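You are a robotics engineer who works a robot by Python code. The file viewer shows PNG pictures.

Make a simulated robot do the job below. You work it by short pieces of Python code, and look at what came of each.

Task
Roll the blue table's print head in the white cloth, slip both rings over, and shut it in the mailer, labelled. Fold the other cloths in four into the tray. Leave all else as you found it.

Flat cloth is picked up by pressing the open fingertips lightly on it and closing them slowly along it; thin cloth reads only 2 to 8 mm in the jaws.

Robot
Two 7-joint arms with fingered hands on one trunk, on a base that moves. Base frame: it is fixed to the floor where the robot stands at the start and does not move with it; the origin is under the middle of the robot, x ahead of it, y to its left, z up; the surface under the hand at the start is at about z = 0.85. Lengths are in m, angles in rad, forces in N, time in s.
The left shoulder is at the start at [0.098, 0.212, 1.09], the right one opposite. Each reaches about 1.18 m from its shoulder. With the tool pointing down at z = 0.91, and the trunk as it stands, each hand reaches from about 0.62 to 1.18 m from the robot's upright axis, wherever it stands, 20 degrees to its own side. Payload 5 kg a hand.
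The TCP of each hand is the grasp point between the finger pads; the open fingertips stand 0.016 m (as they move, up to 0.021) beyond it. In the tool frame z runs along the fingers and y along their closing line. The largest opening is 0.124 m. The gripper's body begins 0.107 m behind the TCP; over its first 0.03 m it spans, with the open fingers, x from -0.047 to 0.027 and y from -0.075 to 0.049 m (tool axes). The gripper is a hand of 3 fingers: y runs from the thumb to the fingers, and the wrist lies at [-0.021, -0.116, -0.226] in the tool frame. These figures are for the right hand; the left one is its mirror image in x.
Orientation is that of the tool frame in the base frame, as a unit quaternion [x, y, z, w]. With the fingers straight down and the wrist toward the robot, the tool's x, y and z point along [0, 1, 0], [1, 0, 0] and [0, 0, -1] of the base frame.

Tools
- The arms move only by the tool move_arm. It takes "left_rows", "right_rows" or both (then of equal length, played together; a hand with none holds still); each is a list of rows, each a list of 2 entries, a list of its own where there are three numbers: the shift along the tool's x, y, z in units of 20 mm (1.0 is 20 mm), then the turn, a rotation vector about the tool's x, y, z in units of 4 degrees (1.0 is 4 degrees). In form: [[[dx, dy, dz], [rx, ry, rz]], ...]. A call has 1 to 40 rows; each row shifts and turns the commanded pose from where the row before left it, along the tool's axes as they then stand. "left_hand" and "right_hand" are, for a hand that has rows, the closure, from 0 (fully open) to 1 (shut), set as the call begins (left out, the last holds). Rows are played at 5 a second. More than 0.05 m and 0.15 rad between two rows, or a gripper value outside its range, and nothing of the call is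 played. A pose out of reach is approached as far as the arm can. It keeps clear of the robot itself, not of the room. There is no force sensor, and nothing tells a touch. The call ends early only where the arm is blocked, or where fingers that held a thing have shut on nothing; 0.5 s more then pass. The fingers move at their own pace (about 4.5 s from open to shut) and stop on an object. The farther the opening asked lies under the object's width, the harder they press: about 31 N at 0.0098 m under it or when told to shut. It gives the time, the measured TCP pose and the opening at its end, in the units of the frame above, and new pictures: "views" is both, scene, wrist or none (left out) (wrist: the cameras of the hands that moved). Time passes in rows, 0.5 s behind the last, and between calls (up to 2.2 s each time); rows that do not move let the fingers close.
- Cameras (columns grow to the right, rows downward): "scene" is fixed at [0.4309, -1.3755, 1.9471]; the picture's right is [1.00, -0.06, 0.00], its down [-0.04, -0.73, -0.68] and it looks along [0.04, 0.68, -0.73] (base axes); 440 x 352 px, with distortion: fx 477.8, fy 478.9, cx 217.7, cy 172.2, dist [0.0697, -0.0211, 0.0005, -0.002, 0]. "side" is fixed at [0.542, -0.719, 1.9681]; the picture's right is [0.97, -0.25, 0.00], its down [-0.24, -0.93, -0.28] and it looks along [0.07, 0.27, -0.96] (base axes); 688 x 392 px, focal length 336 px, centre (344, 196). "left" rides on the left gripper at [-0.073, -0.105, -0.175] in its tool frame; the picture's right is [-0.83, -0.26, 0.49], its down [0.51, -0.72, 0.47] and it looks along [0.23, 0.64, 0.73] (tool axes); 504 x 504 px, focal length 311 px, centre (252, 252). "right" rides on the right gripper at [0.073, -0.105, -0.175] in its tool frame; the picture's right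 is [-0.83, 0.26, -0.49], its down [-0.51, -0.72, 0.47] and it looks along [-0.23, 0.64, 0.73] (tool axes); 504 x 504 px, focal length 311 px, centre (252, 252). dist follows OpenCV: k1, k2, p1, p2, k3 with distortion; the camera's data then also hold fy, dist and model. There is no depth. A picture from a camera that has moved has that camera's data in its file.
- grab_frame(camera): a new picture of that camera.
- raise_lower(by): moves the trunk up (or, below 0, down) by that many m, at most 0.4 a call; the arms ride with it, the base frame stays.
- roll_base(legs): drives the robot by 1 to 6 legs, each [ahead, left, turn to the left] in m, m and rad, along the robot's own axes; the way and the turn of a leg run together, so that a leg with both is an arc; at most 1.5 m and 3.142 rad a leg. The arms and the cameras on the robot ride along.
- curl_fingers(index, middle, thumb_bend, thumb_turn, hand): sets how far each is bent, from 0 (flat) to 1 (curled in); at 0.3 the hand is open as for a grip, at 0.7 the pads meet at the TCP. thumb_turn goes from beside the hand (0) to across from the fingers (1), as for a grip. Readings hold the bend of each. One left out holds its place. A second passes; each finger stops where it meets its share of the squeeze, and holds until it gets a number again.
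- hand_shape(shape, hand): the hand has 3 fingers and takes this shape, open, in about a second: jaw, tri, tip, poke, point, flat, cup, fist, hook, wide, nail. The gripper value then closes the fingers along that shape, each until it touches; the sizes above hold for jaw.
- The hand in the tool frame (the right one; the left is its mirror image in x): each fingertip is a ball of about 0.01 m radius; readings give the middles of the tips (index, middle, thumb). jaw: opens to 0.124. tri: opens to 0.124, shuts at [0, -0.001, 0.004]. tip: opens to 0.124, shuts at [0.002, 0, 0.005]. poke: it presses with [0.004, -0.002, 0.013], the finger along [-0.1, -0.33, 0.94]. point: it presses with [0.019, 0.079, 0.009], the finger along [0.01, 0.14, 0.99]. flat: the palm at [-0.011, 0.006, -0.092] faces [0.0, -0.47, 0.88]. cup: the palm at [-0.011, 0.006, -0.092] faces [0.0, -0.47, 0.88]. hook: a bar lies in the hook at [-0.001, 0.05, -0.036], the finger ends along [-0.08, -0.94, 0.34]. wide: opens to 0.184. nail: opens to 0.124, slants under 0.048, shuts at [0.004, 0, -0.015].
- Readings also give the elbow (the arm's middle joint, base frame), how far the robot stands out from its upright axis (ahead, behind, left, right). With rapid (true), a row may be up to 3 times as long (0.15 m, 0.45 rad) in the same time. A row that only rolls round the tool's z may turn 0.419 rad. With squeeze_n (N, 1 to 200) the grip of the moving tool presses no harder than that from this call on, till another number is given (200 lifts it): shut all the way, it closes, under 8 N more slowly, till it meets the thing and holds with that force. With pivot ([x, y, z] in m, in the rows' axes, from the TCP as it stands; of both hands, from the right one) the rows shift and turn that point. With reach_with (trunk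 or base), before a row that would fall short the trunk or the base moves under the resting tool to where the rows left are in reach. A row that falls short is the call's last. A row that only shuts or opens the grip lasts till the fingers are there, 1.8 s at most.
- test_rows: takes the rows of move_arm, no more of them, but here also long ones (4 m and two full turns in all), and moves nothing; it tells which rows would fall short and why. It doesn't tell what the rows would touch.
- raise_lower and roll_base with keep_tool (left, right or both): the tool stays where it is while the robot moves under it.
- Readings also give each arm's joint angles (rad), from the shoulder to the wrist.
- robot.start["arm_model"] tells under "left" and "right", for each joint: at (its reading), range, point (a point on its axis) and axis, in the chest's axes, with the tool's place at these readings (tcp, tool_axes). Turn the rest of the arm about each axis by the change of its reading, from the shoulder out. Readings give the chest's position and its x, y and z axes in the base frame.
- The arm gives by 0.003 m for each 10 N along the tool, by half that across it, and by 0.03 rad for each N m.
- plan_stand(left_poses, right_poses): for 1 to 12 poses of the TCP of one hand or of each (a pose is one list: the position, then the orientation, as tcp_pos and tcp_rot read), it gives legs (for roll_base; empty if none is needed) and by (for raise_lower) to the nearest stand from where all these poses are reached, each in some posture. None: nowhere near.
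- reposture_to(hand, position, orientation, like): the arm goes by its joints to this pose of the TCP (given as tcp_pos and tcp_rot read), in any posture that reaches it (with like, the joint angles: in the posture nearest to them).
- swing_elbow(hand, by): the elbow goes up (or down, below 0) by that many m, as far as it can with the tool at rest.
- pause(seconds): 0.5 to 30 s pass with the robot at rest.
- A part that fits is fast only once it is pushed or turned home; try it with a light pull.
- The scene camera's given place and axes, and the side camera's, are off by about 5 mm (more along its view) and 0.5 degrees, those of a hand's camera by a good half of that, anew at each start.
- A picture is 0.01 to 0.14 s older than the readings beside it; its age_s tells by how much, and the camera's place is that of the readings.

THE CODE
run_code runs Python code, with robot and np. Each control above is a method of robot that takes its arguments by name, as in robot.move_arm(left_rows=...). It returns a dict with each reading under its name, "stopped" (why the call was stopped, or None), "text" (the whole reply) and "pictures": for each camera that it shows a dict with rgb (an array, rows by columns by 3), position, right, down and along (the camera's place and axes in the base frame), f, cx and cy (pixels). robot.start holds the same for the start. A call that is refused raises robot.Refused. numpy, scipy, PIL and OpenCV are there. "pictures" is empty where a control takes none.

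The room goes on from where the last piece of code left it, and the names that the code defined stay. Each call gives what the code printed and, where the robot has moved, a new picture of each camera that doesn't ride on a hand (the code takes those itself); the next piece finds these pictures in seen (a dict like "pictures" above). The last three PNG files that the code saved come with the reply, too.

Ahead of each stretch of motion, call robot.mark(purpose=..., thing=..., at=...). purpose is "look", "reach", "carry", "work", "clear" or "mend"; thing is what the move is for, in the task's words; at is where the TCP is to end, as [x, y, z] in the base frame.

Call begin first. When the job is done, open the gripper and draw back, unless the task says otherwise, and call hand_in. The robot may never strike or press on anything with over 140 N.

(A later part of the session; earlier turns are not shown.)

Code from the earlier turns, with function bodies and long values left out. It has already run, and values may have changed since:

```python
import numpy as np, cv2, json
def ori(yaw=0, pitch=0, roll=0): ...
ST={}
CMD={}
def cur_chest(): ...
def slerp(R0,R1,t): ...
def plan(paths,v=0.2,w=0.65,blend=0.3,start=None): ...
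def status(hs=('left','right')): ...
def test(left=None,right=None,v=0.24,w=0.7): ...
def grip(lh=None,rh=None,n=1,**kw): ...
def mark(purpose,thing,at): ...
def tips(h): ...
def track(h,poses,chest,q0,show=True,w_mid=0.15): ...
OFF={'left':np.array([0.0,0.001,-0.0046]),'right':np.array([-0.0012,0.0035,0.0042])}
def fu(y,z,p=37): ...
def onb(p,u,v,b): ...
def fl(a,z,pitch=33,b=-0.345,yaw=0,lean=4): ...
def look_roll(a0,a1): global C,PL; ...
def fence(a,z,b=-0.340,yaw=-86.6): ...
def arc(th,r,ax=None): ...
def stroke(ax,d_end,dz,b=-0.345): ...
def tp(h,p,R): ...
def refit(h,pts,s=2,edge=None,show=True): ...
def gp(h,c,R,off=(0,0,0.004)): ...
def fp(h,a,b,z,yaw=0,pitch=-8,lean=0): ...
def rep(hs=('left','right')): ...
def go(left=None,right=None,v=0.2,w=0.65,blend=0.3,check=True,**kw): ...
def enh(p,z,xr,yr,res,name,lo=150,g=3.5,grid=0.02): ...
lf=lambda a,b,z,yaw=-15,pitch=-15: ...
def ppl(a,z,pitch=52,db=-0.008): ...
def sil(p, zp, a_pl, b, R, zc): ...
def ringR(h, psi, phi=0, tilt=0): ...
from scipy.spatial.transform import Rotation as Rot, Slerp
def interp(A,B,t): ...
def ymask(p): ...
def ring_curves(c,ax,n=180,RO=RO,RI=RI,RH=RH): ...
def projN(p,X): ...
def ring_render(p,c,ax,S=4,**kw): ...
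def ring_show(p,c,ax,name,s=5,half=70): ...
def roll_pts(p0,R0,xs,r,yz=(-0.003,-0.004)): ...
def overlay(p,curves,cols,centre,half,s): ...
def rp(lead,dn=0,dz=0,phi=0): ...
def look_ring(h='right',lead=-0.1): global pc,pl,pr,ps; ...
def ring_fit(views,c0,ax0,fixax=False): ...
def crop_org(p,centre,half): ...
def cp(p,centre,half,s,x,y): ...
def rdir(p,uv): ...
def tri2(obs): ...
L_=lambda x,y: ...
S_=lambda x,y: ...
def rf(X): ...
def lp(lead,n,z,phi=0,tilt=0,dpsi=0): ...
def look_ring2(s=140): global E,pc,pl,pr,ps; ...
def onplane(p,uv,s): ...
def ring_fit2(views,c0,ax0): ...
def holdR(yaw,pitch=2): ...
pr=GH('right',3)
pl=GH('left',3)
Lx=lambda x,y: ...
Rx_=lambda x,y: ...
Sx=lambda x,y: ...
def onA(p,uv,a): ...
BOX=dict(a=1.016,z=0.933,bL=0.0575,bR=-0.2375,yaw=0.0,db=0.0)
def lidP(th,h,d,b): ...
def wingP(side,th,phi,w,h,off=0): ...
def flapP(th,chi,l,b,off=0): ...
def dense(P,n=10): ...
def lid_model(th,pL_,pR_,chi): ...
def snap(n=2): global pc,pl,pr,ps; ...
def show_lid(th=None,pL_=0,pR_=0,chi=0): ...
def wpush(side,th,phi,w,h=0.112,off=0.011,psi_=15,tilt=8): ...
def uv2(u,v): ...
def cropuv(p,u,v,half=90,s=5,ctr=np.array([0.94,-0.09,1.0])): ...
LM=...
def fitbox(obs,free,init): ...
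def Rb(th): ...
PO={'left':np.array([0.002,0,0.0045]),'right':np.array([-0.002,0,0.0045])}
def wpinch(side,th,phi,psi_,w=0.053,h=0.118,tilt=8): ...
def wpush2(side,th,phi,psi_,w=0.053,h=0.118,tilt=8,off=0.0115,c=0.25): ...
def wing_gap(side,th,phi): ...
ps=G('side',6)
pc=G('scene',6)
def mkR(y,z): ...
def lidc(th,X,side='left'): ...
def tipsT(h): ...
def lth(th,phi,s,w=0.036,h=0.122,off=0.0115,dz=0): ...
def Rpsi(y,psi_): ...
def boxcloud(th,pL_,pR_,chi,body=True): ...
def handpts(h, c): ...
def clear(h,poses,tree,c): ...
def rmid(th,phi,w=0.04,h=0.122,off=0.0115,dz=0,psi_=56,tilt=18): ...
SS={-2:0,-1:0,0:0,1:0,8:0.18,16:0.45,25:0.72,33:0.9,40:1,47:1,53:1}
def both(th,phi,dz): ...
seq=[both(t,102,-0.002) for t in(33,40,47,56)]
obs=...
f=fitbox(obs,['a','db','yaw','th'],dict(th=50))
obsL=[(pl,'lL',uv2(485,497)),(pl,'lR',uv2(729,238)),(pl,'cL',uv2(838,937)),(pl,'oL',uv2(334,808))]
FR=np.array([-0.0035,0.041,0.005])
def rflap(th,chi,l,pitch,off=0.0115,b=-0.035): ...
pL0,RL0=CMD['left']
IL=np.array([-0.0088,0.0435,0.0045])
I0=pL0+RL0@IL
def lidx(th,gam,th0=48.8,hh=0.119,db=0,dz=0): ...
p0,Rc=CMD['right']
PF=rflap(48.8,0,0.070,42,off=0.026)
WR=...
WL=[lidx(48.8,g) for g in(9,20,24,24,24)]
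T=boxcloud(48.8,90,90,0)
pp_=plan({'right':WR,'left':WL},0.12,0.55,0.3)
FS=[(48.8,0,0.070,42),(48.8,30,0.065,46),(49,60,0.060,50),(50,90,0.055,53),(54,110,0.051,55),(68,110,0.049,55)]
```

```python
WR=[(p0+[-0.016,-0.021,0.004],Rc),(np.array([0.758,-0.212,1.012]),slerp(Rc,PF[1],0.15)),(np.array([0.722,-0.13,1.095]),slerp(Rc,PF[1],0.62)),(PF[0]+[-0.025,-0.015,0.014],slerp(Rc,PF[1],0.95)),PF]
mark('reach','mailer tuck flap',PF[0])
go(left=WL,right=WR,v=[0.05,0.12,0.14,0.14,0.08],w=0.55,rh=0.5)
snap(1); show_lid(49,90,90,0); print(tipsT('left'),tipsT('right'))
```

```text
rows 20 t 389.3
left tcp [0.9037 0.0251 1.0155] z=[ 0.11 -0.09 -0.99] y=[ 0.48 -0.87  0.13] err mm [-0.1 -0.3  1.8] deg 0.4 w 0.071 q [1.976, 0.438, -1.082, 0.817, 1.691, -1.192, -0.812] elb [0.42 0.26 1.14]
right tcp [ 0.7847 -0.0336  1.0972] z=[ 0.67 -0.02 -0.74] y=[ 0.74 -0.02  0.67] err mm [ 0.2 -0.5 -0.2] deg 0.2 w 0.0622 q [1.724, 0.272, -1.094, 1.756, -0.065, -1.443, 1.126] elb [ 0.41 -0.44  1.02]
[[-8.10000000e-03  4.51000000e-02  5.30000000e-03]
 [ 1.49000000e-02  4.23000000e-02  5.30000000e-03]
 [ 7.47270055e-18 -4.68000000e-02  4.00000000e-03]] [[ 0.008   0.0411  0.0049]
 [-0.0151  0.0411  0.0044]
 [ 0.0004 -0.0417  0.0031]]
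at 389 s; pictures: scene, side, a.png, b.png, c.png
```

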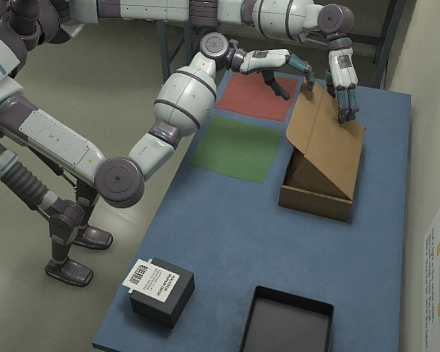

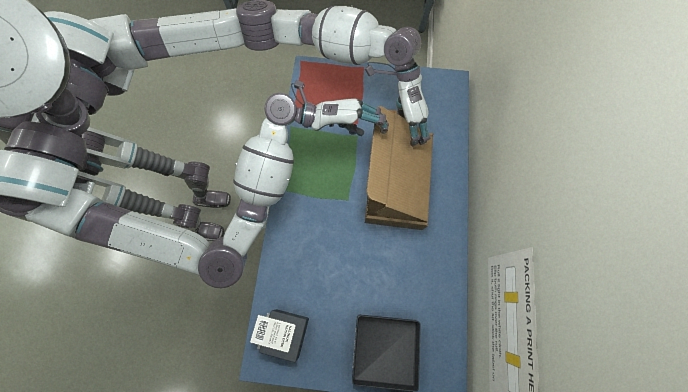

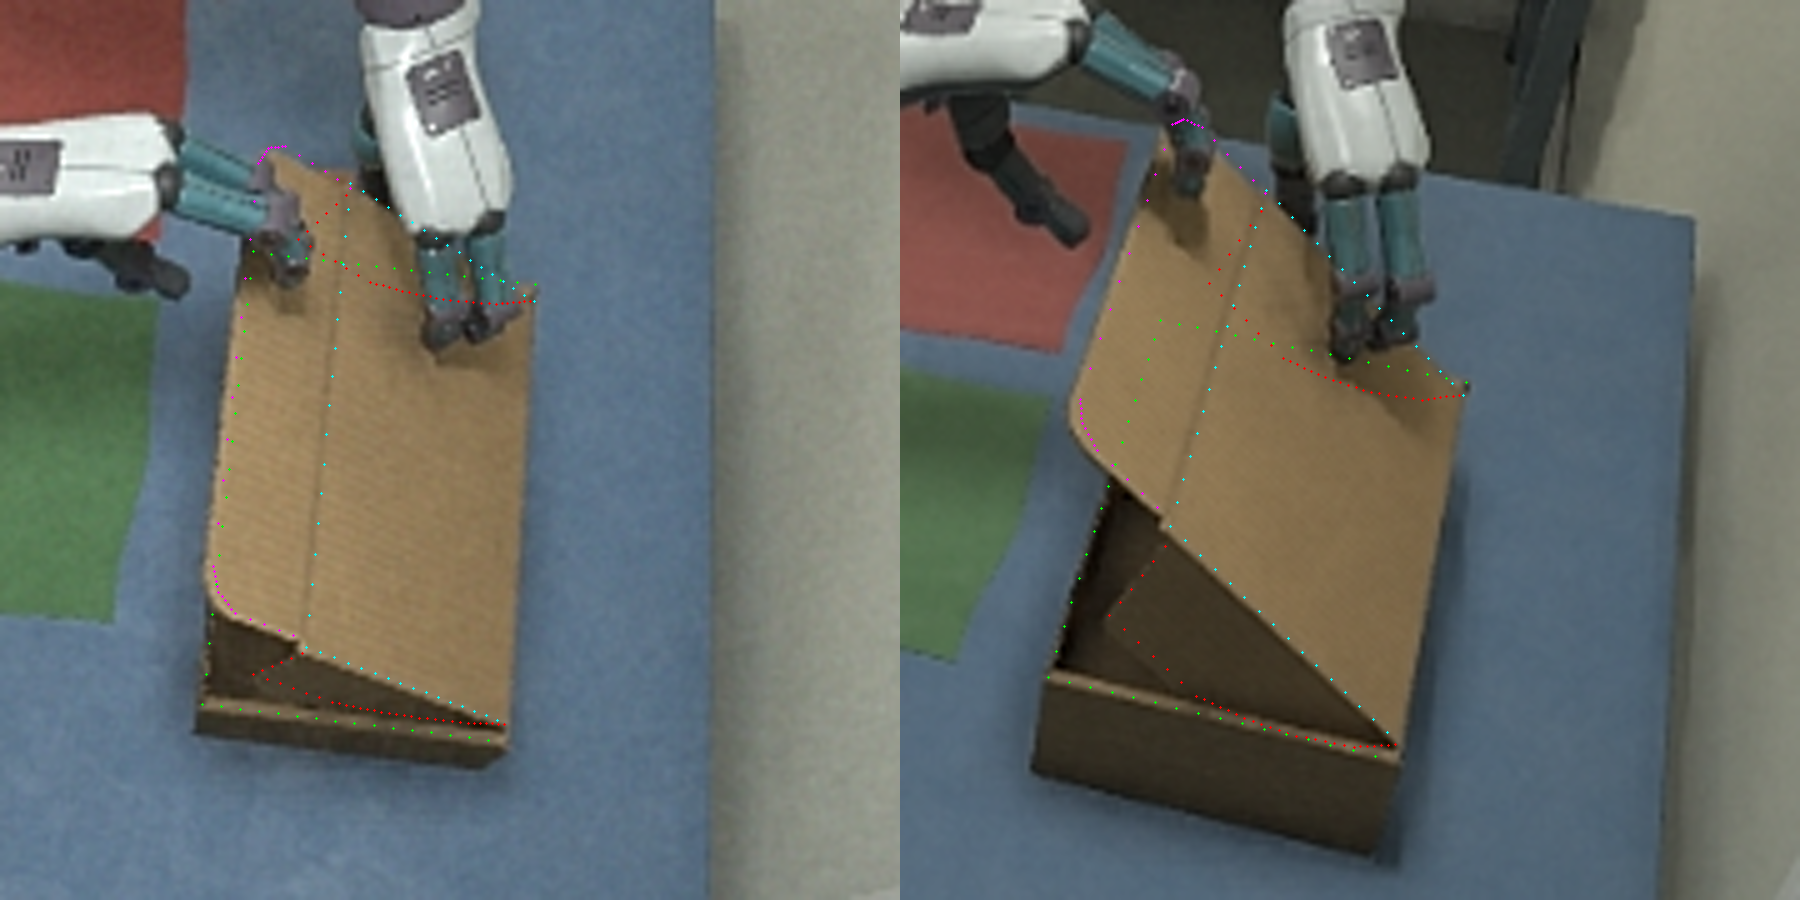

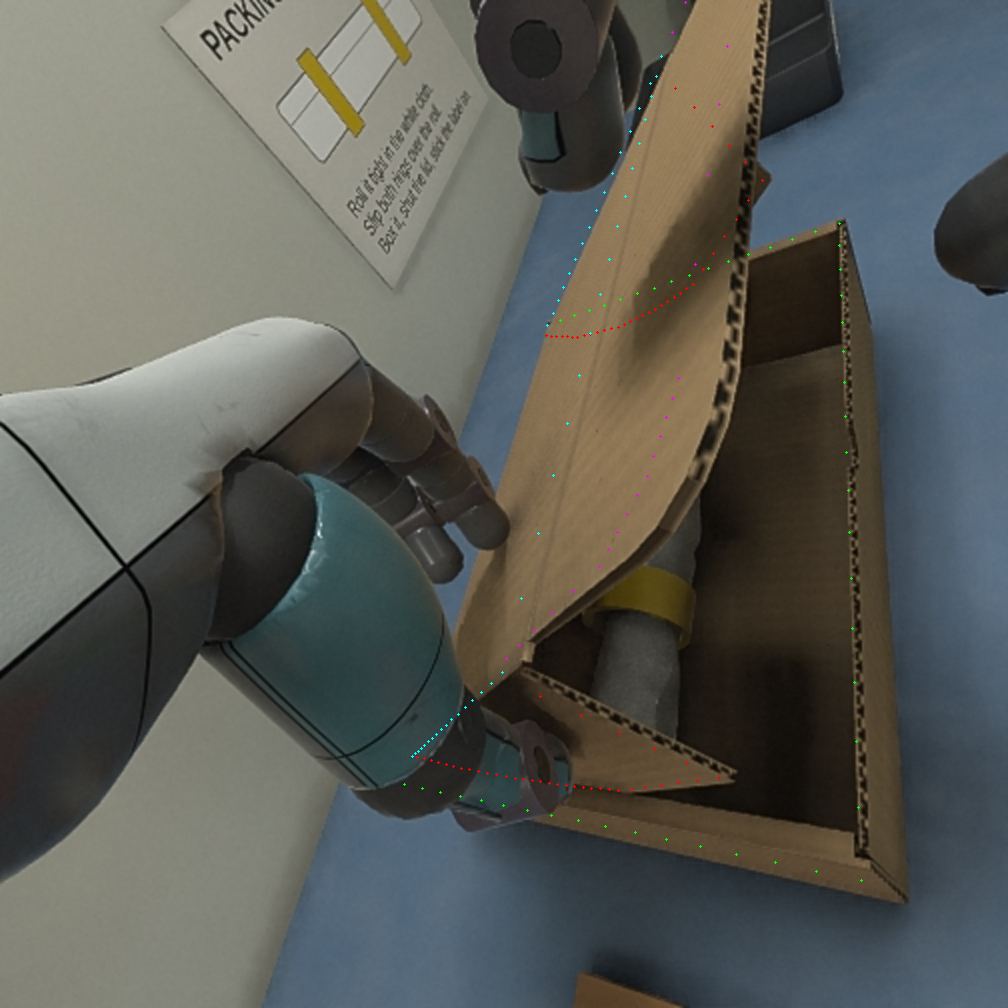

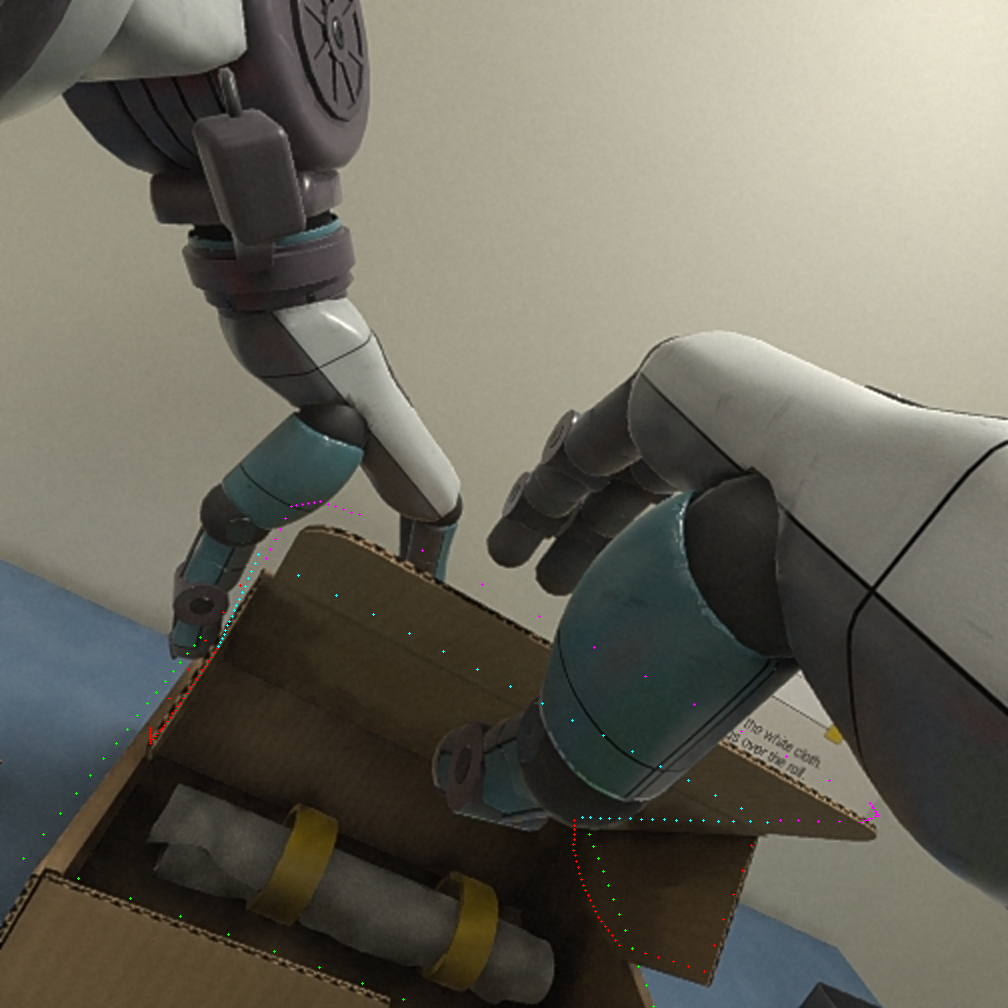

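```python
P=[rflap(50.5,0,0.069,42),rflap(50.5,20,0.065,44),rflap(50.5,40,0.061,47)]
mark('work','mailer tuck flap',P[-1][0])
go(right=P,v=0.04,w=0.3)
snap(1); show_lid(50.5,90,90,40); print(tipsT('left'))
```

```text
rows 11 t 392.0
right tcp [ 0.7573 -0.0333  1.0356] z=[ 0.73 -0.02 -0.68] y=[ 0.68 -0.02  0.73] err mm [-0.3 -0.8  0.1] deg 0.3 w 0.0624 q [1.611, 0.309, -1.168, 1.829, -0.26, -1.419, 1.223] elb [ 0.39 -0.45  0.98]
[[-0.0096  0.0459  0.0049]
 [ 0.0153  0.0471  0.0056]
 [ 0.0012 -0.0474  0.003 ]]
at 392 s; pictures: scene, side, a.png, b.png, c.png
```

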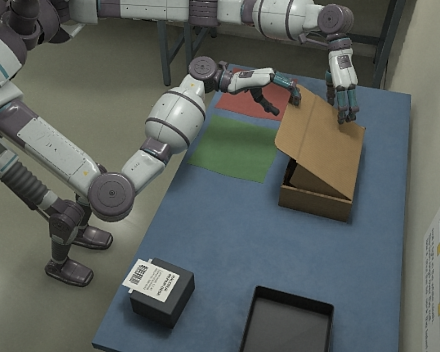

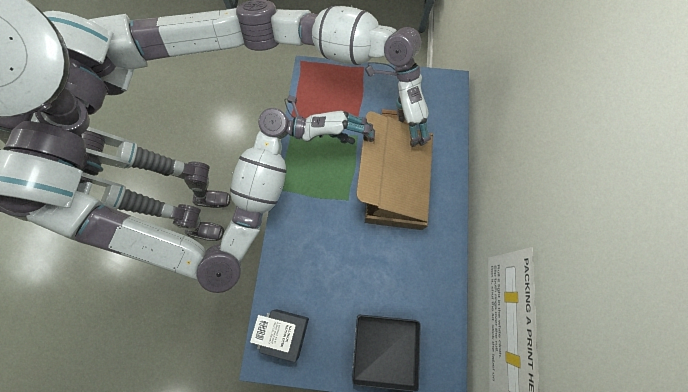

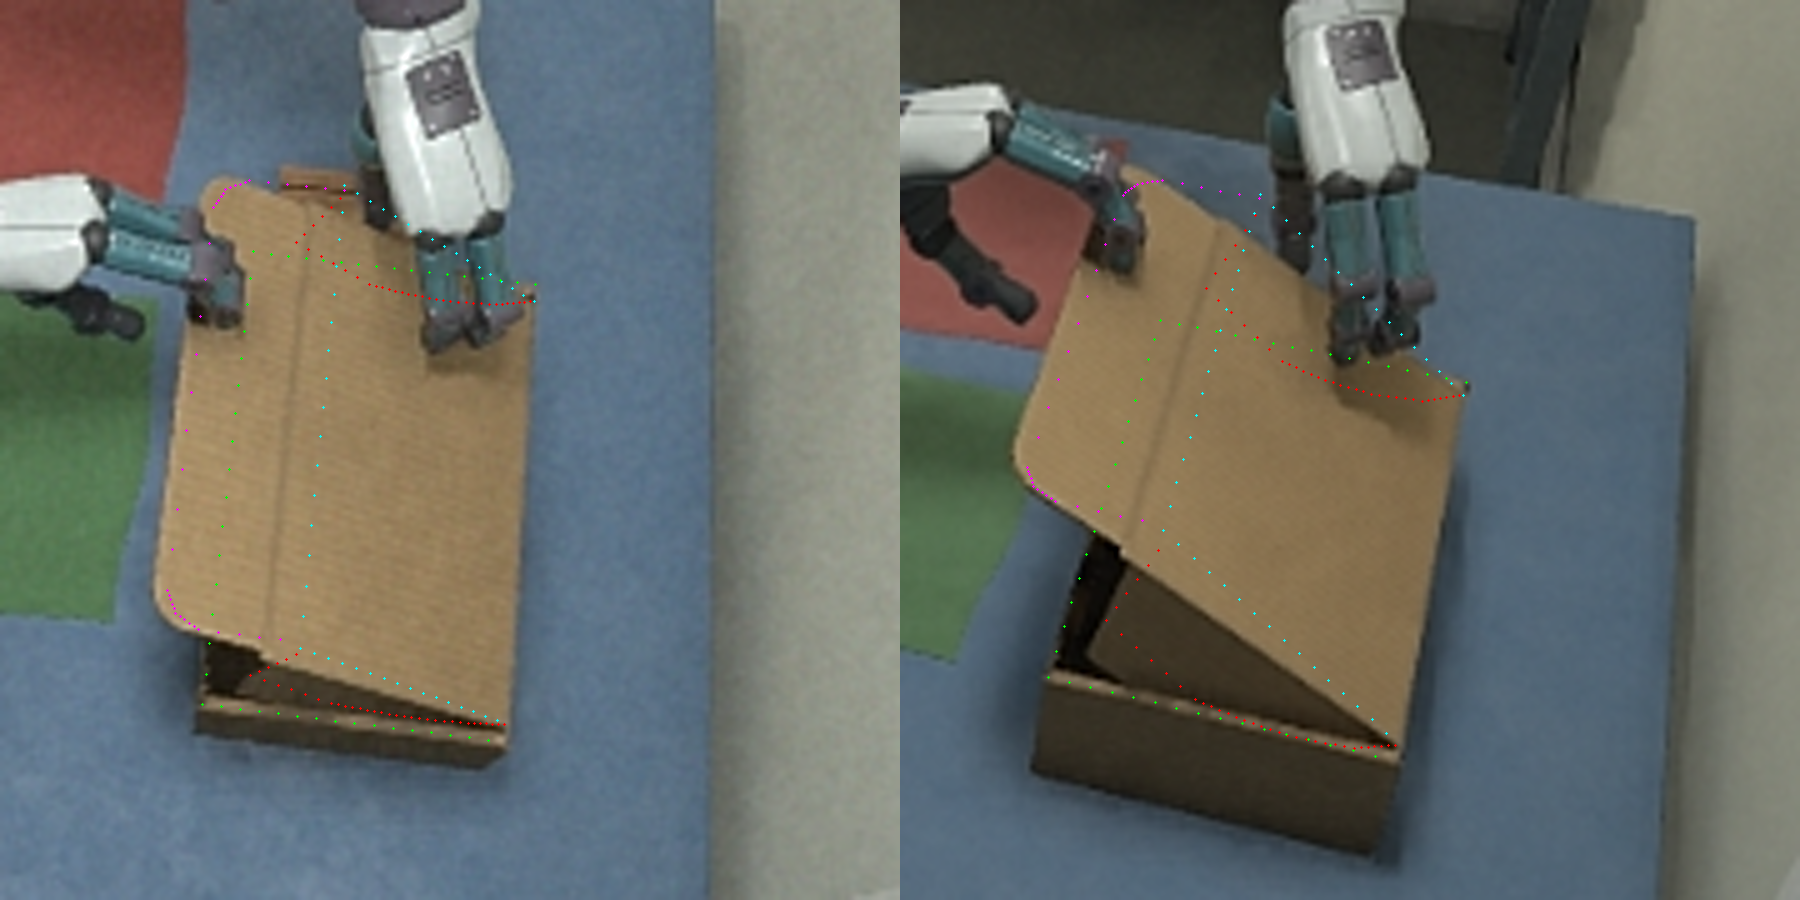

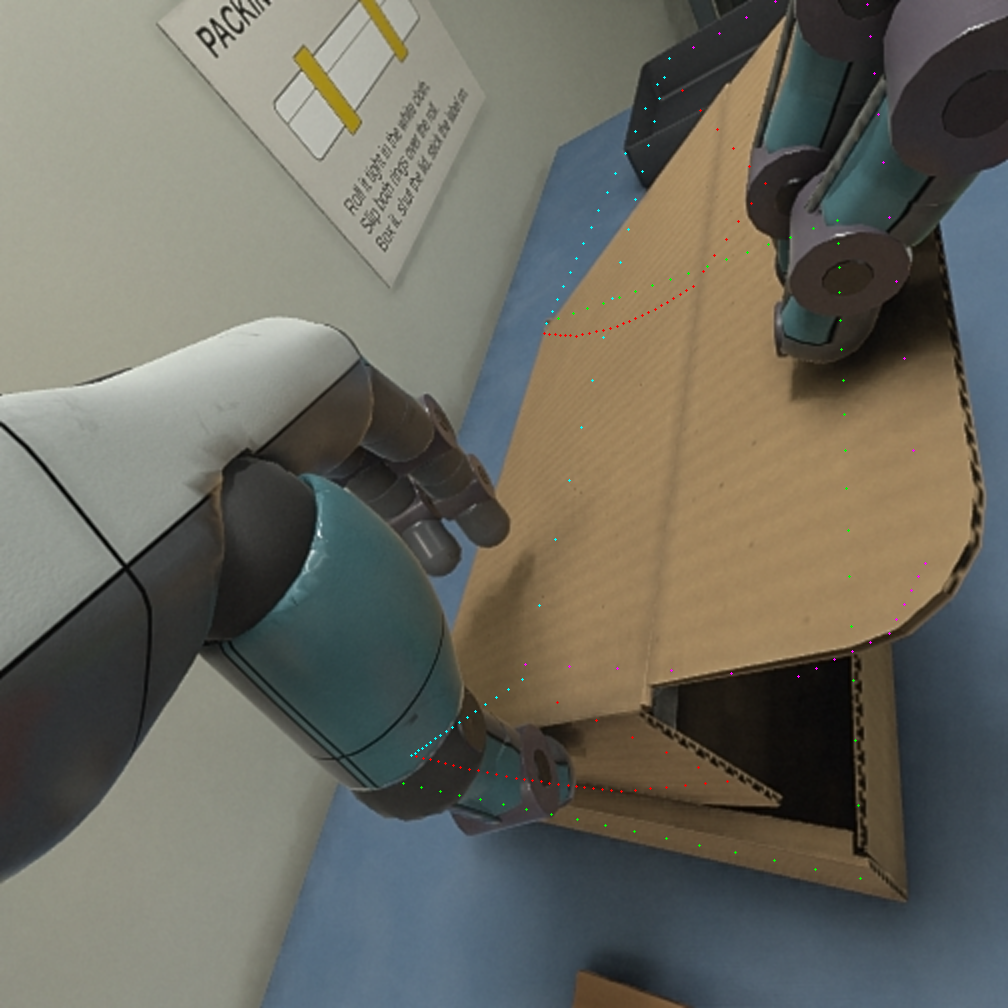

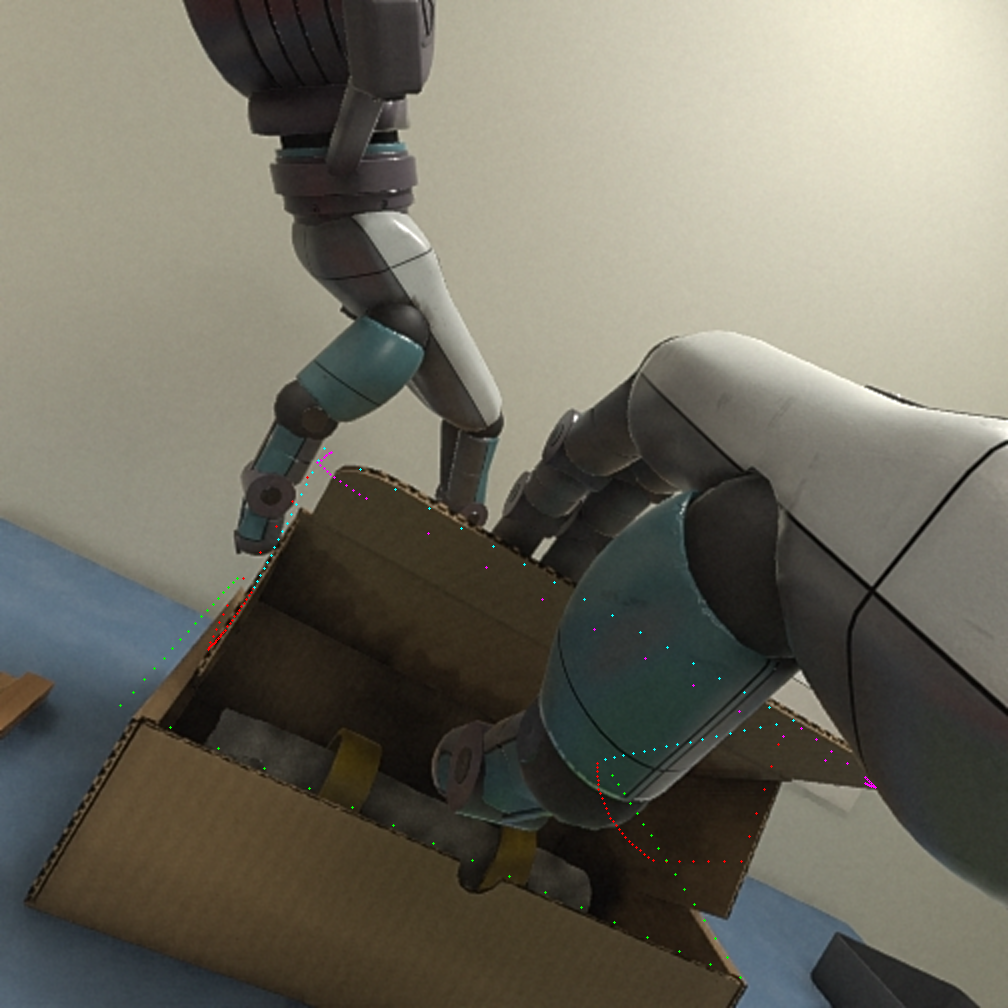

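```python
obs=[(ps,'lL',cropuv(ps,307,201)),(ps,'lR',cropuv(ps,262,657)),(pc,'lL',cropuv(pc,1220-900,217)),(pc,'lR',cropuv(pc,1122-900,553)),(pc,'bR',cropuv(pc,1031-900,770)),(pc,'bRr',cropuv(pc,1371-900,854)),(pc,'oR',cropuv(pc,1396-900,765)),(ps,'oR',cropuv(ps,505,745)),(pc,'oL',cropuv(pc,1470-900,384)),(ps,'cR',cropuv(ps,200,707))]
f=fitbox(obs,['a','db','yaw','th'],dict(th=60))
LM['fL']=lambda s:lidP(90,0.193,0.085,0.0706)
f2=fitbox([(pl,'lL',uv2(643,708)),(pl,'lR',uv2(729,84)),(pl,'cL',uv2(868,868)),(pl,'fL',uv2(906,903)),(pl,'hR',uv2(546,321))],['a','db','z','th'],dict(th=60))
f3=fitbox([(pr,'cL',uv2(137,718)),(pr,'fL',uv2(27,902)),(pr,'cR',uv2(745,985)),(pr,'lL',uv2(303,510))],['a','db','z','th'],dict(th=60))
T=boxcloud(45,90,90,60); SH=np.array([-0.026,0.083,1.185]); res=[]
for c in(0.15,0.4):
  Pn,rr=handpts('left',c); it=Pn[0]
  for b in(-0.025,-0.01,0.005):
    for yaw in(-75,-60,-45):
      for fw in(15,22,29):
        for sd in(-5,10,25):
            R=Rot.from_rotvec([-np.radians(sd),0,0]).as_matrix()@Rot.from_rotvec([0,-np.radians(fw),0]).as_matrix()@ori(yaw,0,0)
            cpt=lidP(90,-0.018,0.011,b); p=cpt-R@it; X=p+Pn@R.T; d=T.query(X)[0]-rr
            dist=np.linalg.norm(X[-2]+R@np.array([0,0,0])-SH)
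            if dist<0.897 and X[:,2].min()>0.875: res.append((round(d[5:].min()*1000,1),int(d[5:].argmin()+5),round(d[:5].min()*1000,1),c,b,yaw,fw,sd,round(dist,3)))
res.sort(reverse=True); print(*res[:14],sep='\n')
```

```text
{'a': np.float64(0.9954), 'db': np.float64(-0.0044), 'yaw': np.float64(-1.3558), 'th': np.float64(59.1321)} res mm [ 1.6  1.1  0.3 -0.6  1.6  2.2 -0.2  0.8 -0.8  1.5 -2.6  2.   1.  -2.3
  1.8 -0.9 -2.2 -1.9 -0.7 -1.4]
{'a': np.float64(0.9952), 'db': np.float64(-0.0065), 'z': np.float64(0.9355), 'th': np.float64(59.9666)} res mm [ 1.4 -0.8  0.4 -2.  -0.7 -1.2  1.   0.3 -2.   3.7]
{'a': np.float64(0.9998), 'db': np.float64(-0.0105), 'z': np.float64(0.9279), 'th': np.float64(58.6959)} res mm [ 0.1 -0.3 -0.9  0.9  0.  -1.1  0.8  0.5]
(np.float64(5.3), 5, np.float64(3.3), 0.15, 0.005, -45, 15, 10, np.float64(0.893))
(np.float64(0.1), 38, np.float64(0.6), 0.4, 0.005, -60, 29, -5, np.float64(0.888))
(np.float64(-1.6), 37, np.float64(0.9), 0.4, 0.005, -60, 29, 10, np.float64(0.896))
(np.float64(-3.6), 32, np.float64(3.3), 0.15, -0.01, -45, 15, 10, np.float64(0.891))
(np.float64(-5.0), 36, np.float64(1.2), 0.15, 0.005, -45, 22, 10, np.float64(0.872))
(np.float64(-5.3), 37, np.float64(-1.2), 0.15, 0.005, -60, 29, -5, np.float64(0.882))
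(np.float64(-6.3), 37, np.float64(-1.2), 0.15, -0.01, -60, 29, -5, np.float64(0.881))
(np.float64(-7.0), 36, np.float64(-1.4), 0.15, 0.005, -60, 29, 10, np.float64(0.892))
(np.float64(-7.2), 37, np.float64(1.4), 0.15, 0.005, -45, 22, -5, np.float64(0.864))
(np.float64(-8.9), 37, np.float64(-1.4), 0.15, -0.01, -60, 29, 10, np.float64(0.89))
(np.float64(-9.3), 38, np.float64(0.6), 0.4, -0.01, -60, 29, -5, np.float64(0.886))
(np.float64(-9.4), 24, np.float64(3.4), 0.4, 0.005, -45, 22, 10, np.float64(0.88))
(np.float64(-9.6), 38, np.float64(3.4), 0.4, 0.005, -45, 22, -5, np.float64(0.873))
(np.float64(-10.3), 41, np.float64(3.5), 0.15, 0.005, -45, 15, -5, np.float64(0.885))
at 392 s; pictures: none, as the robot has not moved
```

```python
BOX.update(a=0.9954,db=-0.0045,yaw=-1.35); OFF['right']=np.array([-0.001,0.006,0.006]); OFF['left']=np.array([0.0,0.003,-0.005])
RB=Rot.from_rotvec([-np.radians(10),0,0]).as_matrix()@Rot.from_rotvec([0,-np.radians(15),0]).as_matrix()@ori(-47,0,0)
ITB=np.array([-0.0085,0.0625,0.005])
def lstop(gap=0.018,dz=0,b=0.005): return gp('left',lidP(90,-gap,0.011-dz,b),RB,ITB)
def rpin(th,chi,pitch,l=0.056,b=0.0): return gp('right',flapP(th,chi,l,b,0),ori(BOX['yaw'],pitch,0),PO['right'])
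pl0,Rl=CMD['left']; p0,Rc=CMD['right']
WL=[(pl0+[0.02,0.02,0.008],slerp(Rl,RB,0.25)),(lstop(0.018,0.055,0.012)[0],slerp(Rl,RB,0.9)),lstop(0.022,0.02),lstop(0.020,0)]
PP=rpin(57,2,68)
WR=[(p0+(PP[0]-p0)*s,slerp(Rc,PP[1],s)) for s in(0.3,0.7,0.9,1)]
pp_=plan({'right':WR,'left':WL},0.08,0.4,0.3)
for th in(50,59): print(th,clear('left',pp_['left'],boxcloud(th,90,90,2),[max(0.15,0.42-0.045*i) for i in range(len(pp_['left']))]))
print(clear('right',pp_['right'],boxcloud(59,90,90,2),0.5))
FS=[(52,10,74),(48,20,80),(48,40,82),(48,60,82),(48,72,82)]
track('right',WR[-1:]+[rpin(*s) for s in FS],cur_chest(),q0=ST['right_joint angles'])
r=test(left=WL+[WL[-1]]*5,right=WR+[rpin(*s) for s in FS])
```

```text
50 [(1, 0), (12, 0), (20, 0), (23, 0), (26, 0), (28, 0), (25, 24), (20, 24), (17, 0), (11, 0), (7, 3), (5, 4)]
59 [(4, 24), (16, 24), (24, 24), (27, 24), (30, 24), (29, 24), (25, 24), (20, 24), (17, 0), (11, 0), (7, 3), (5, 4)]
[(1, 0), (7, 0), (12, 0), (16, 0), (19, 0), (22, 0), (25, 0), (28, 0), (28, 24), (25, 24), (22, 24), (21, 24)]
r [ 0.79 -0.    1.06] err 0.000 q [ 1.56  0.25 -1.22  1.69 -0.72 -1.26  1.4 ] marg 0.65 j2 elb [ 0.38 -0.43  0.95] wr [ 0.53 -0.02  1.04]
r [ 0.8  -0.    1.07] err 0.000 q [ 1.55  0.24 -1.22  1.65 -0.85 -1.22  1.47] marg 0.64 j2 elb [ 0.38 -0.42  0.95] wr [ 0.55 -0.02  1.02]
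r [ 0.8  -0.    1.08] err 0.000 q [ 1.54  0.23 -1.23  1.6  -1.   -1.19  1.56] marg 0.64 j2 elb [ 0.38 -0.42  0.94] wr [ 0.56 -0.02  1.  ]
r [ 0.8  -0.    1.06] err 0.000 q [ 1.5   0.23 -1.23  1.58 -1.08 -1.19  1.61] marg 0.63 j2 elb [ 0.37 -0.42  0.93] wr [ 0.56 -0.02  0.97]
r [ 0.8  -0.    1.04] err 0.000 q [ 1.48  0.22 -1.23  1.55 -1.12 -1.18  1.63] marg 0.63 j2 elb [ 0.36 -0.41  0.92] wr [ 0.56 -0.02  0.95]
r [ 0.8  -0.    1.03] err 0.000 q [ 1.46  0.22 -1.22  1.52 -1.14 -1.16  1.65] marg 0.62 j2 elb [ 0.36 -0.41  0.91] wr [ 0.56 -0.02  0.94]
test(7 rows, step 1): every row is in reach
left fingertips at the last pose, as now bent (base frame): [[0.946, -0.344, 0.923], [0.969, -0.334, 0.925], [0.919, -0.257, 0.896]]
right fingertips at the last pose, as now bent (base frame): [[0.765, -0.281, 1.067], [0.757, -0.303, 1.067], [0.751, -0.284, 0.985]]
at 392 s; pictures: scene, side
```

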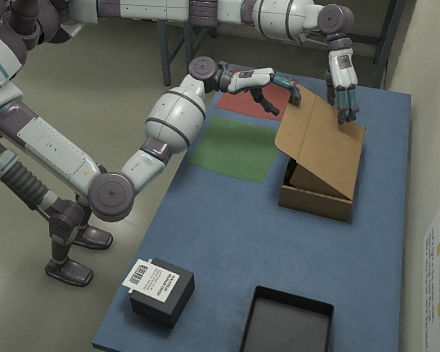

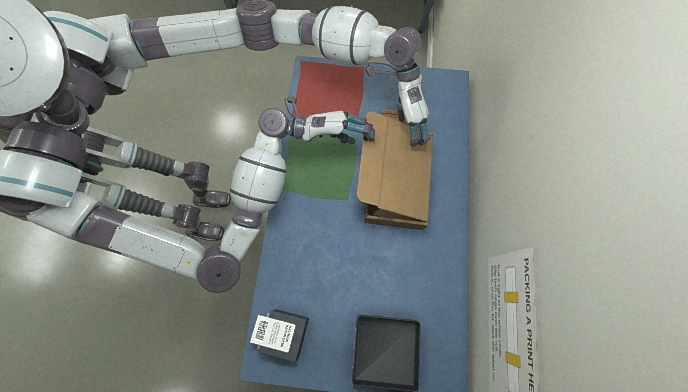

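```python
mark('reach','mailer tuck flap',PP[0])
go(left=WL,right=WR,v=0.08,w=0.4,lh=0.15,rh=0.78,squeeze_n=6)
snap(1); show_lid(57,90,90,2); print(tipsT('left'),tipsT('right'))
```

```text
rows 12 t 395.0
left tcp [0.9818 0.0461 0.9148] z=[ 0.26 -0.17 -0.95] y=[ 0.65 -0.69  0.3 ] err mm [ 0.6 -0.8  1.3] deg 0.4 w 0.1068 q [1.852, 0.365, -1.011, 0.621, 1.674, -0.859, -0.874] elb [0.42 0.23 1.09]
right tcp [ 0.7871 -0.0039  1.0613] z=[ 0.93 -0.02 -0.38] y=[ 0.37 -0.01  0.93] err mm [ 0.  -0.3  0.3] deg 0.2 w 0.0296 q [1.611, 0.264, -1.278, 1.695, -0.689, -1.299, 1.443] elb [ 0.39 -0.43  0.97]
[[-0.0093  0.0612  0.0059]
 [ 0.0163  0.0616  0.0047]
 [ 0.0006 -0.0627  0.0037]] [[ 0.0077  0.0254  0.0053]
 [-0.0155  0.0261  0.0044]
 [ 0.0009 -0.0184  0.0017]]
at 395 s; pictures: scene, side, a.png, b.png, c.png
```

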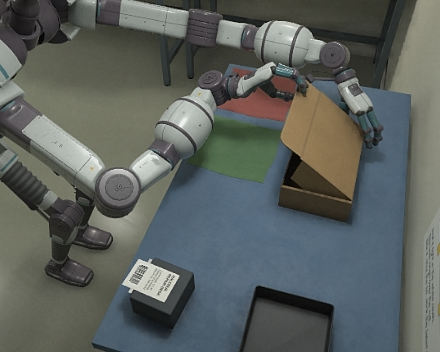

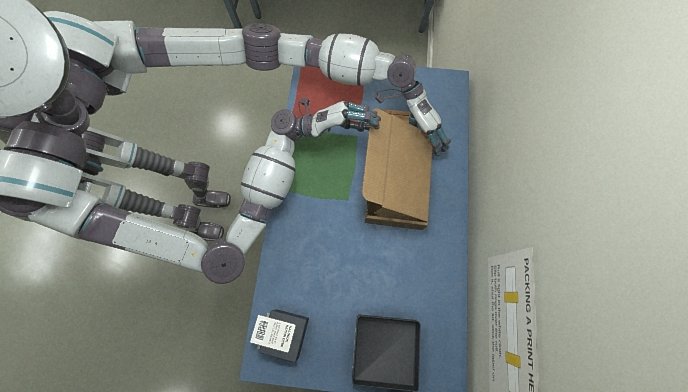

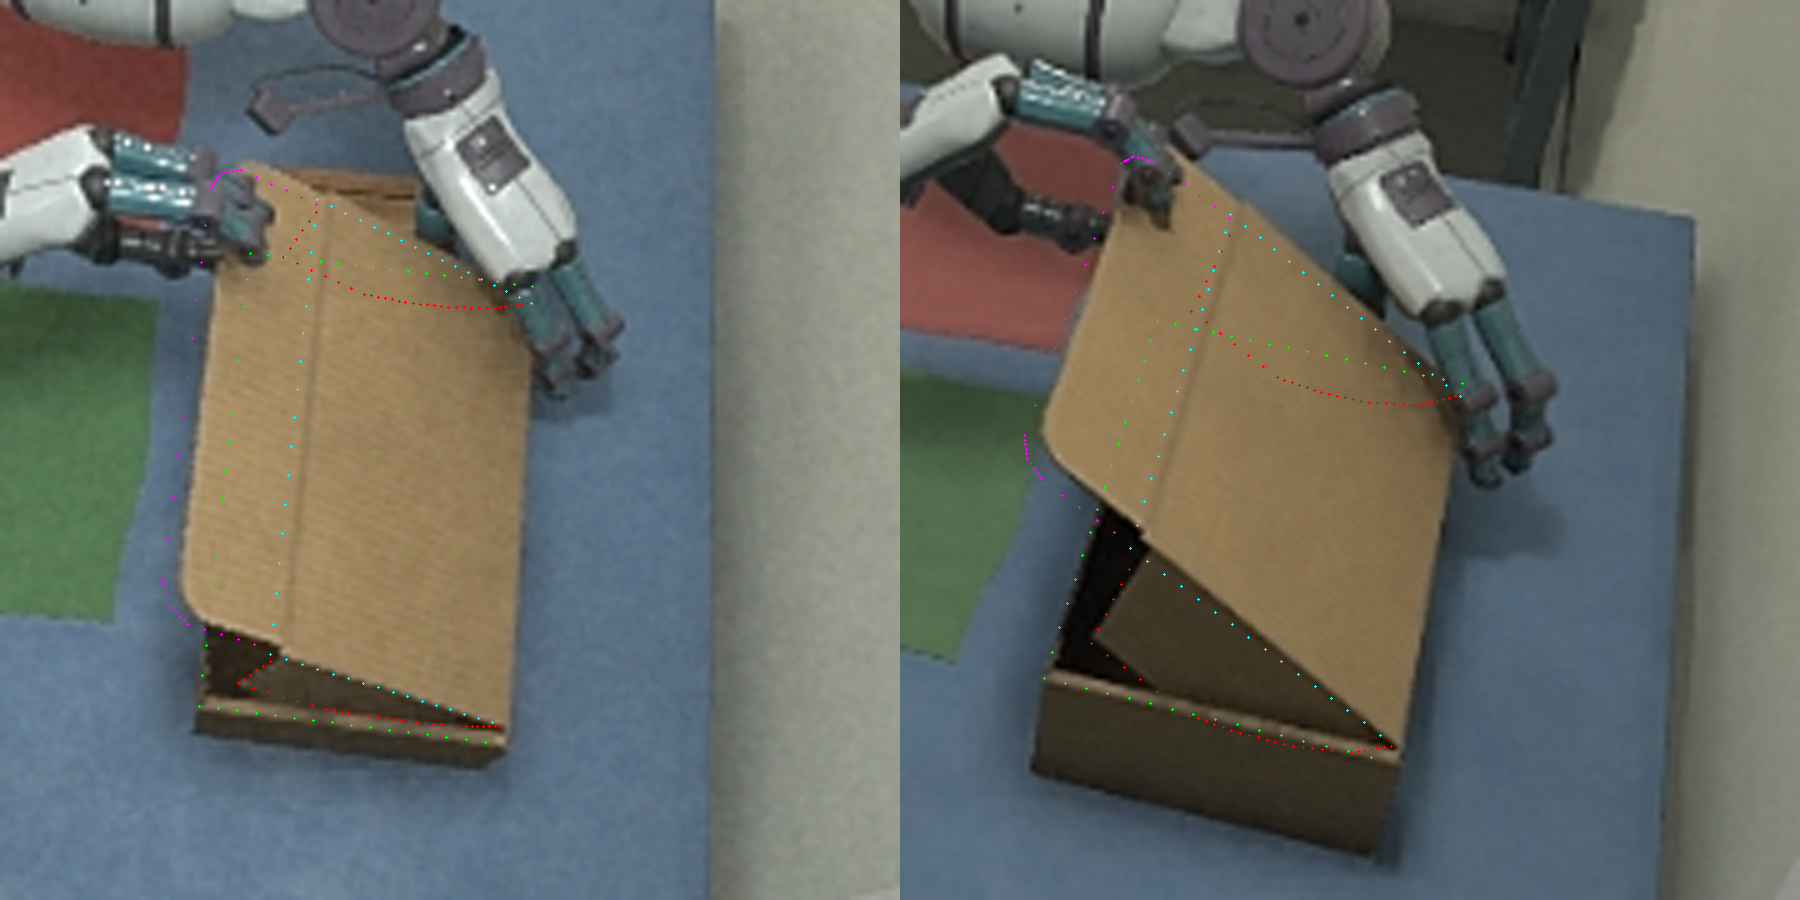

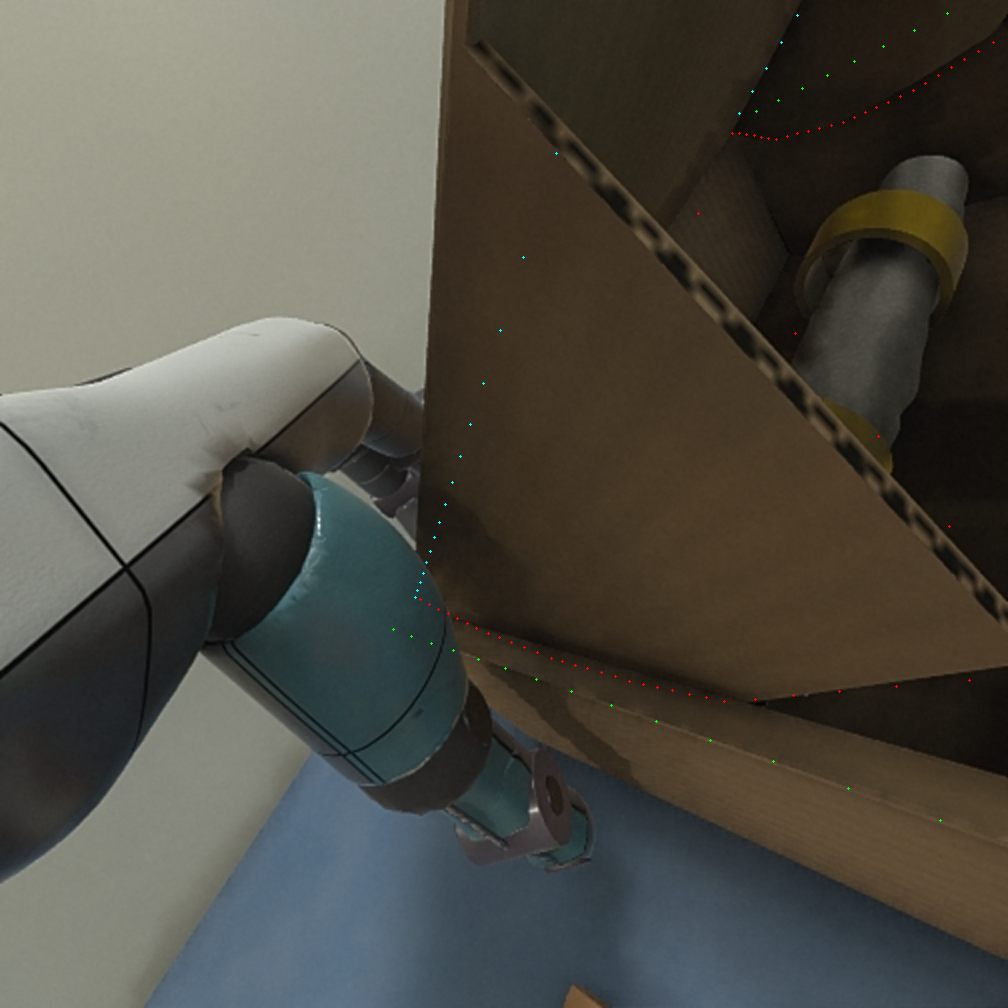

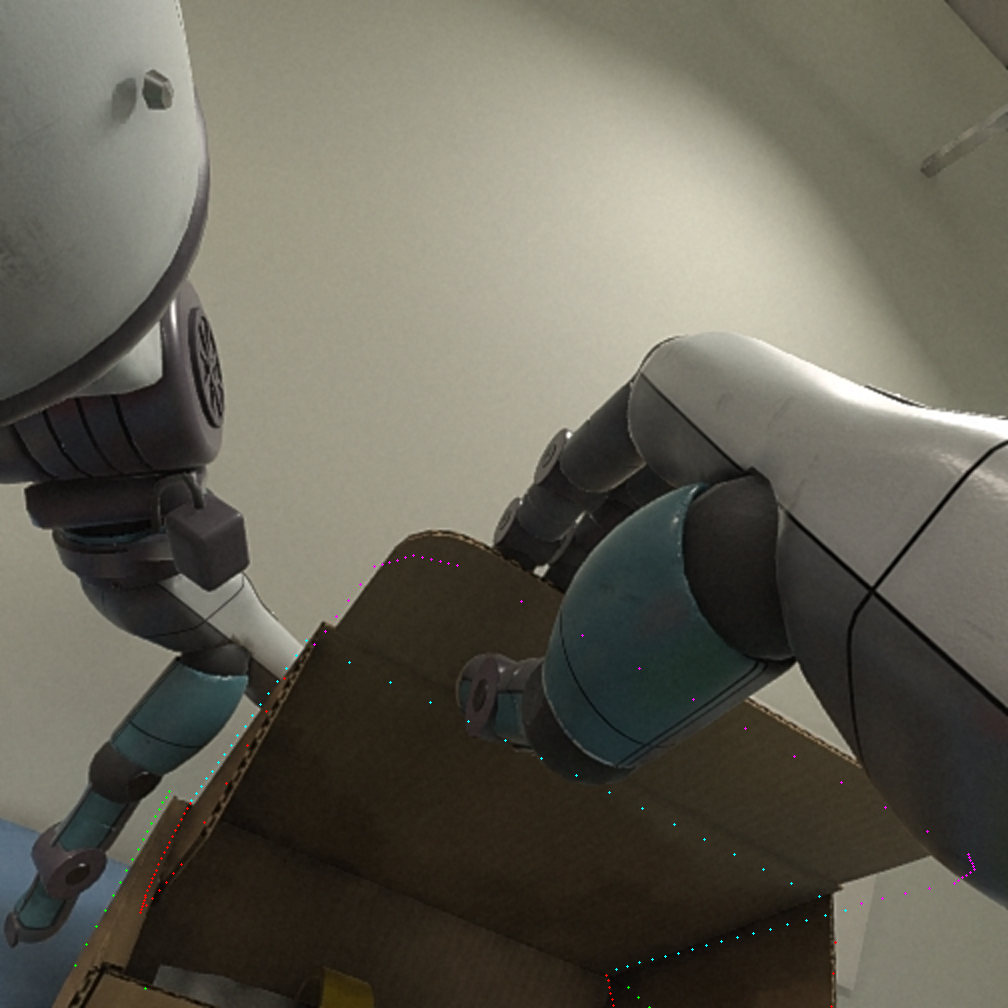

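```python
grip(rh=1,squeeze_n=8); print(tipsT('right'))
P=[rpin(53,9,74),rpin(50,20,80),rpin(49,35,82)]
mark('work','mailer tuck flap',P[-1][0])
go(right=P,v=0.025,w=0.2)
snap(1); show_lid(49,90,90,35); status()
```

```text
rows 1 t 398.1
right tcp [ 0.7867 -0.0039  1.0616] z=[ 0.93 -0.02 -0.38] y=[ 0.37 -0.01  0.93] err mm [-0.4 -0.4  0.6] deg 0.2 w 0.0108 q [1.611, 0.264, -1.278, 1.695, -0.688, -1.299, 1.442] elb [ 0.39 -0.43  0.97]
[[ 0.0084  0.015   0.0043]
 [-0.0164  0.016   0.0043]
 [ 0.0017 -0.0059  0.0011]]
rows 9 t 400.4
right tcp [ 0.7933 -0.003   1.0593] z=[ 0.99 -0.02 -0.14] y=[0.14 0.   0.99] err mm [-1.8  0.8  1.2] deg 0.4 w 0.0096 q [1.592, 0.26, -1.349, 1.592, -1.005, -1.271, 1.646] elb [ 0.39 -0.43  0.96]
left tcp [0.9812 0.0462 0.9156] z=[ 0.26 -0.17 -0.95] y=[ 0.65 -0.69  0.3 ] err mm [ 0.1 -0.7  2.1] deg 0.4 w 0.1068 q [1.852, 0.365, -1.012, 0.62, 1.674, -0.859, -0.874] elb [0.42 0.23 1.09]
right tcp [ 0.7933 -0.003   1.0593] z=[ 0.99 -0.02 -0.14] y=[0.14 0.   0.99] err mm [-1.8  0.8  1.2] deg 0.4 w 0.0096 q [1.592, 0.26, -1.349, 1.592, -1.005, -1.271, 1.646] elb [ 0.39 -0.43  0.96]
at 401 s; pictures: scene, side, a.png, b.png, c.png
```

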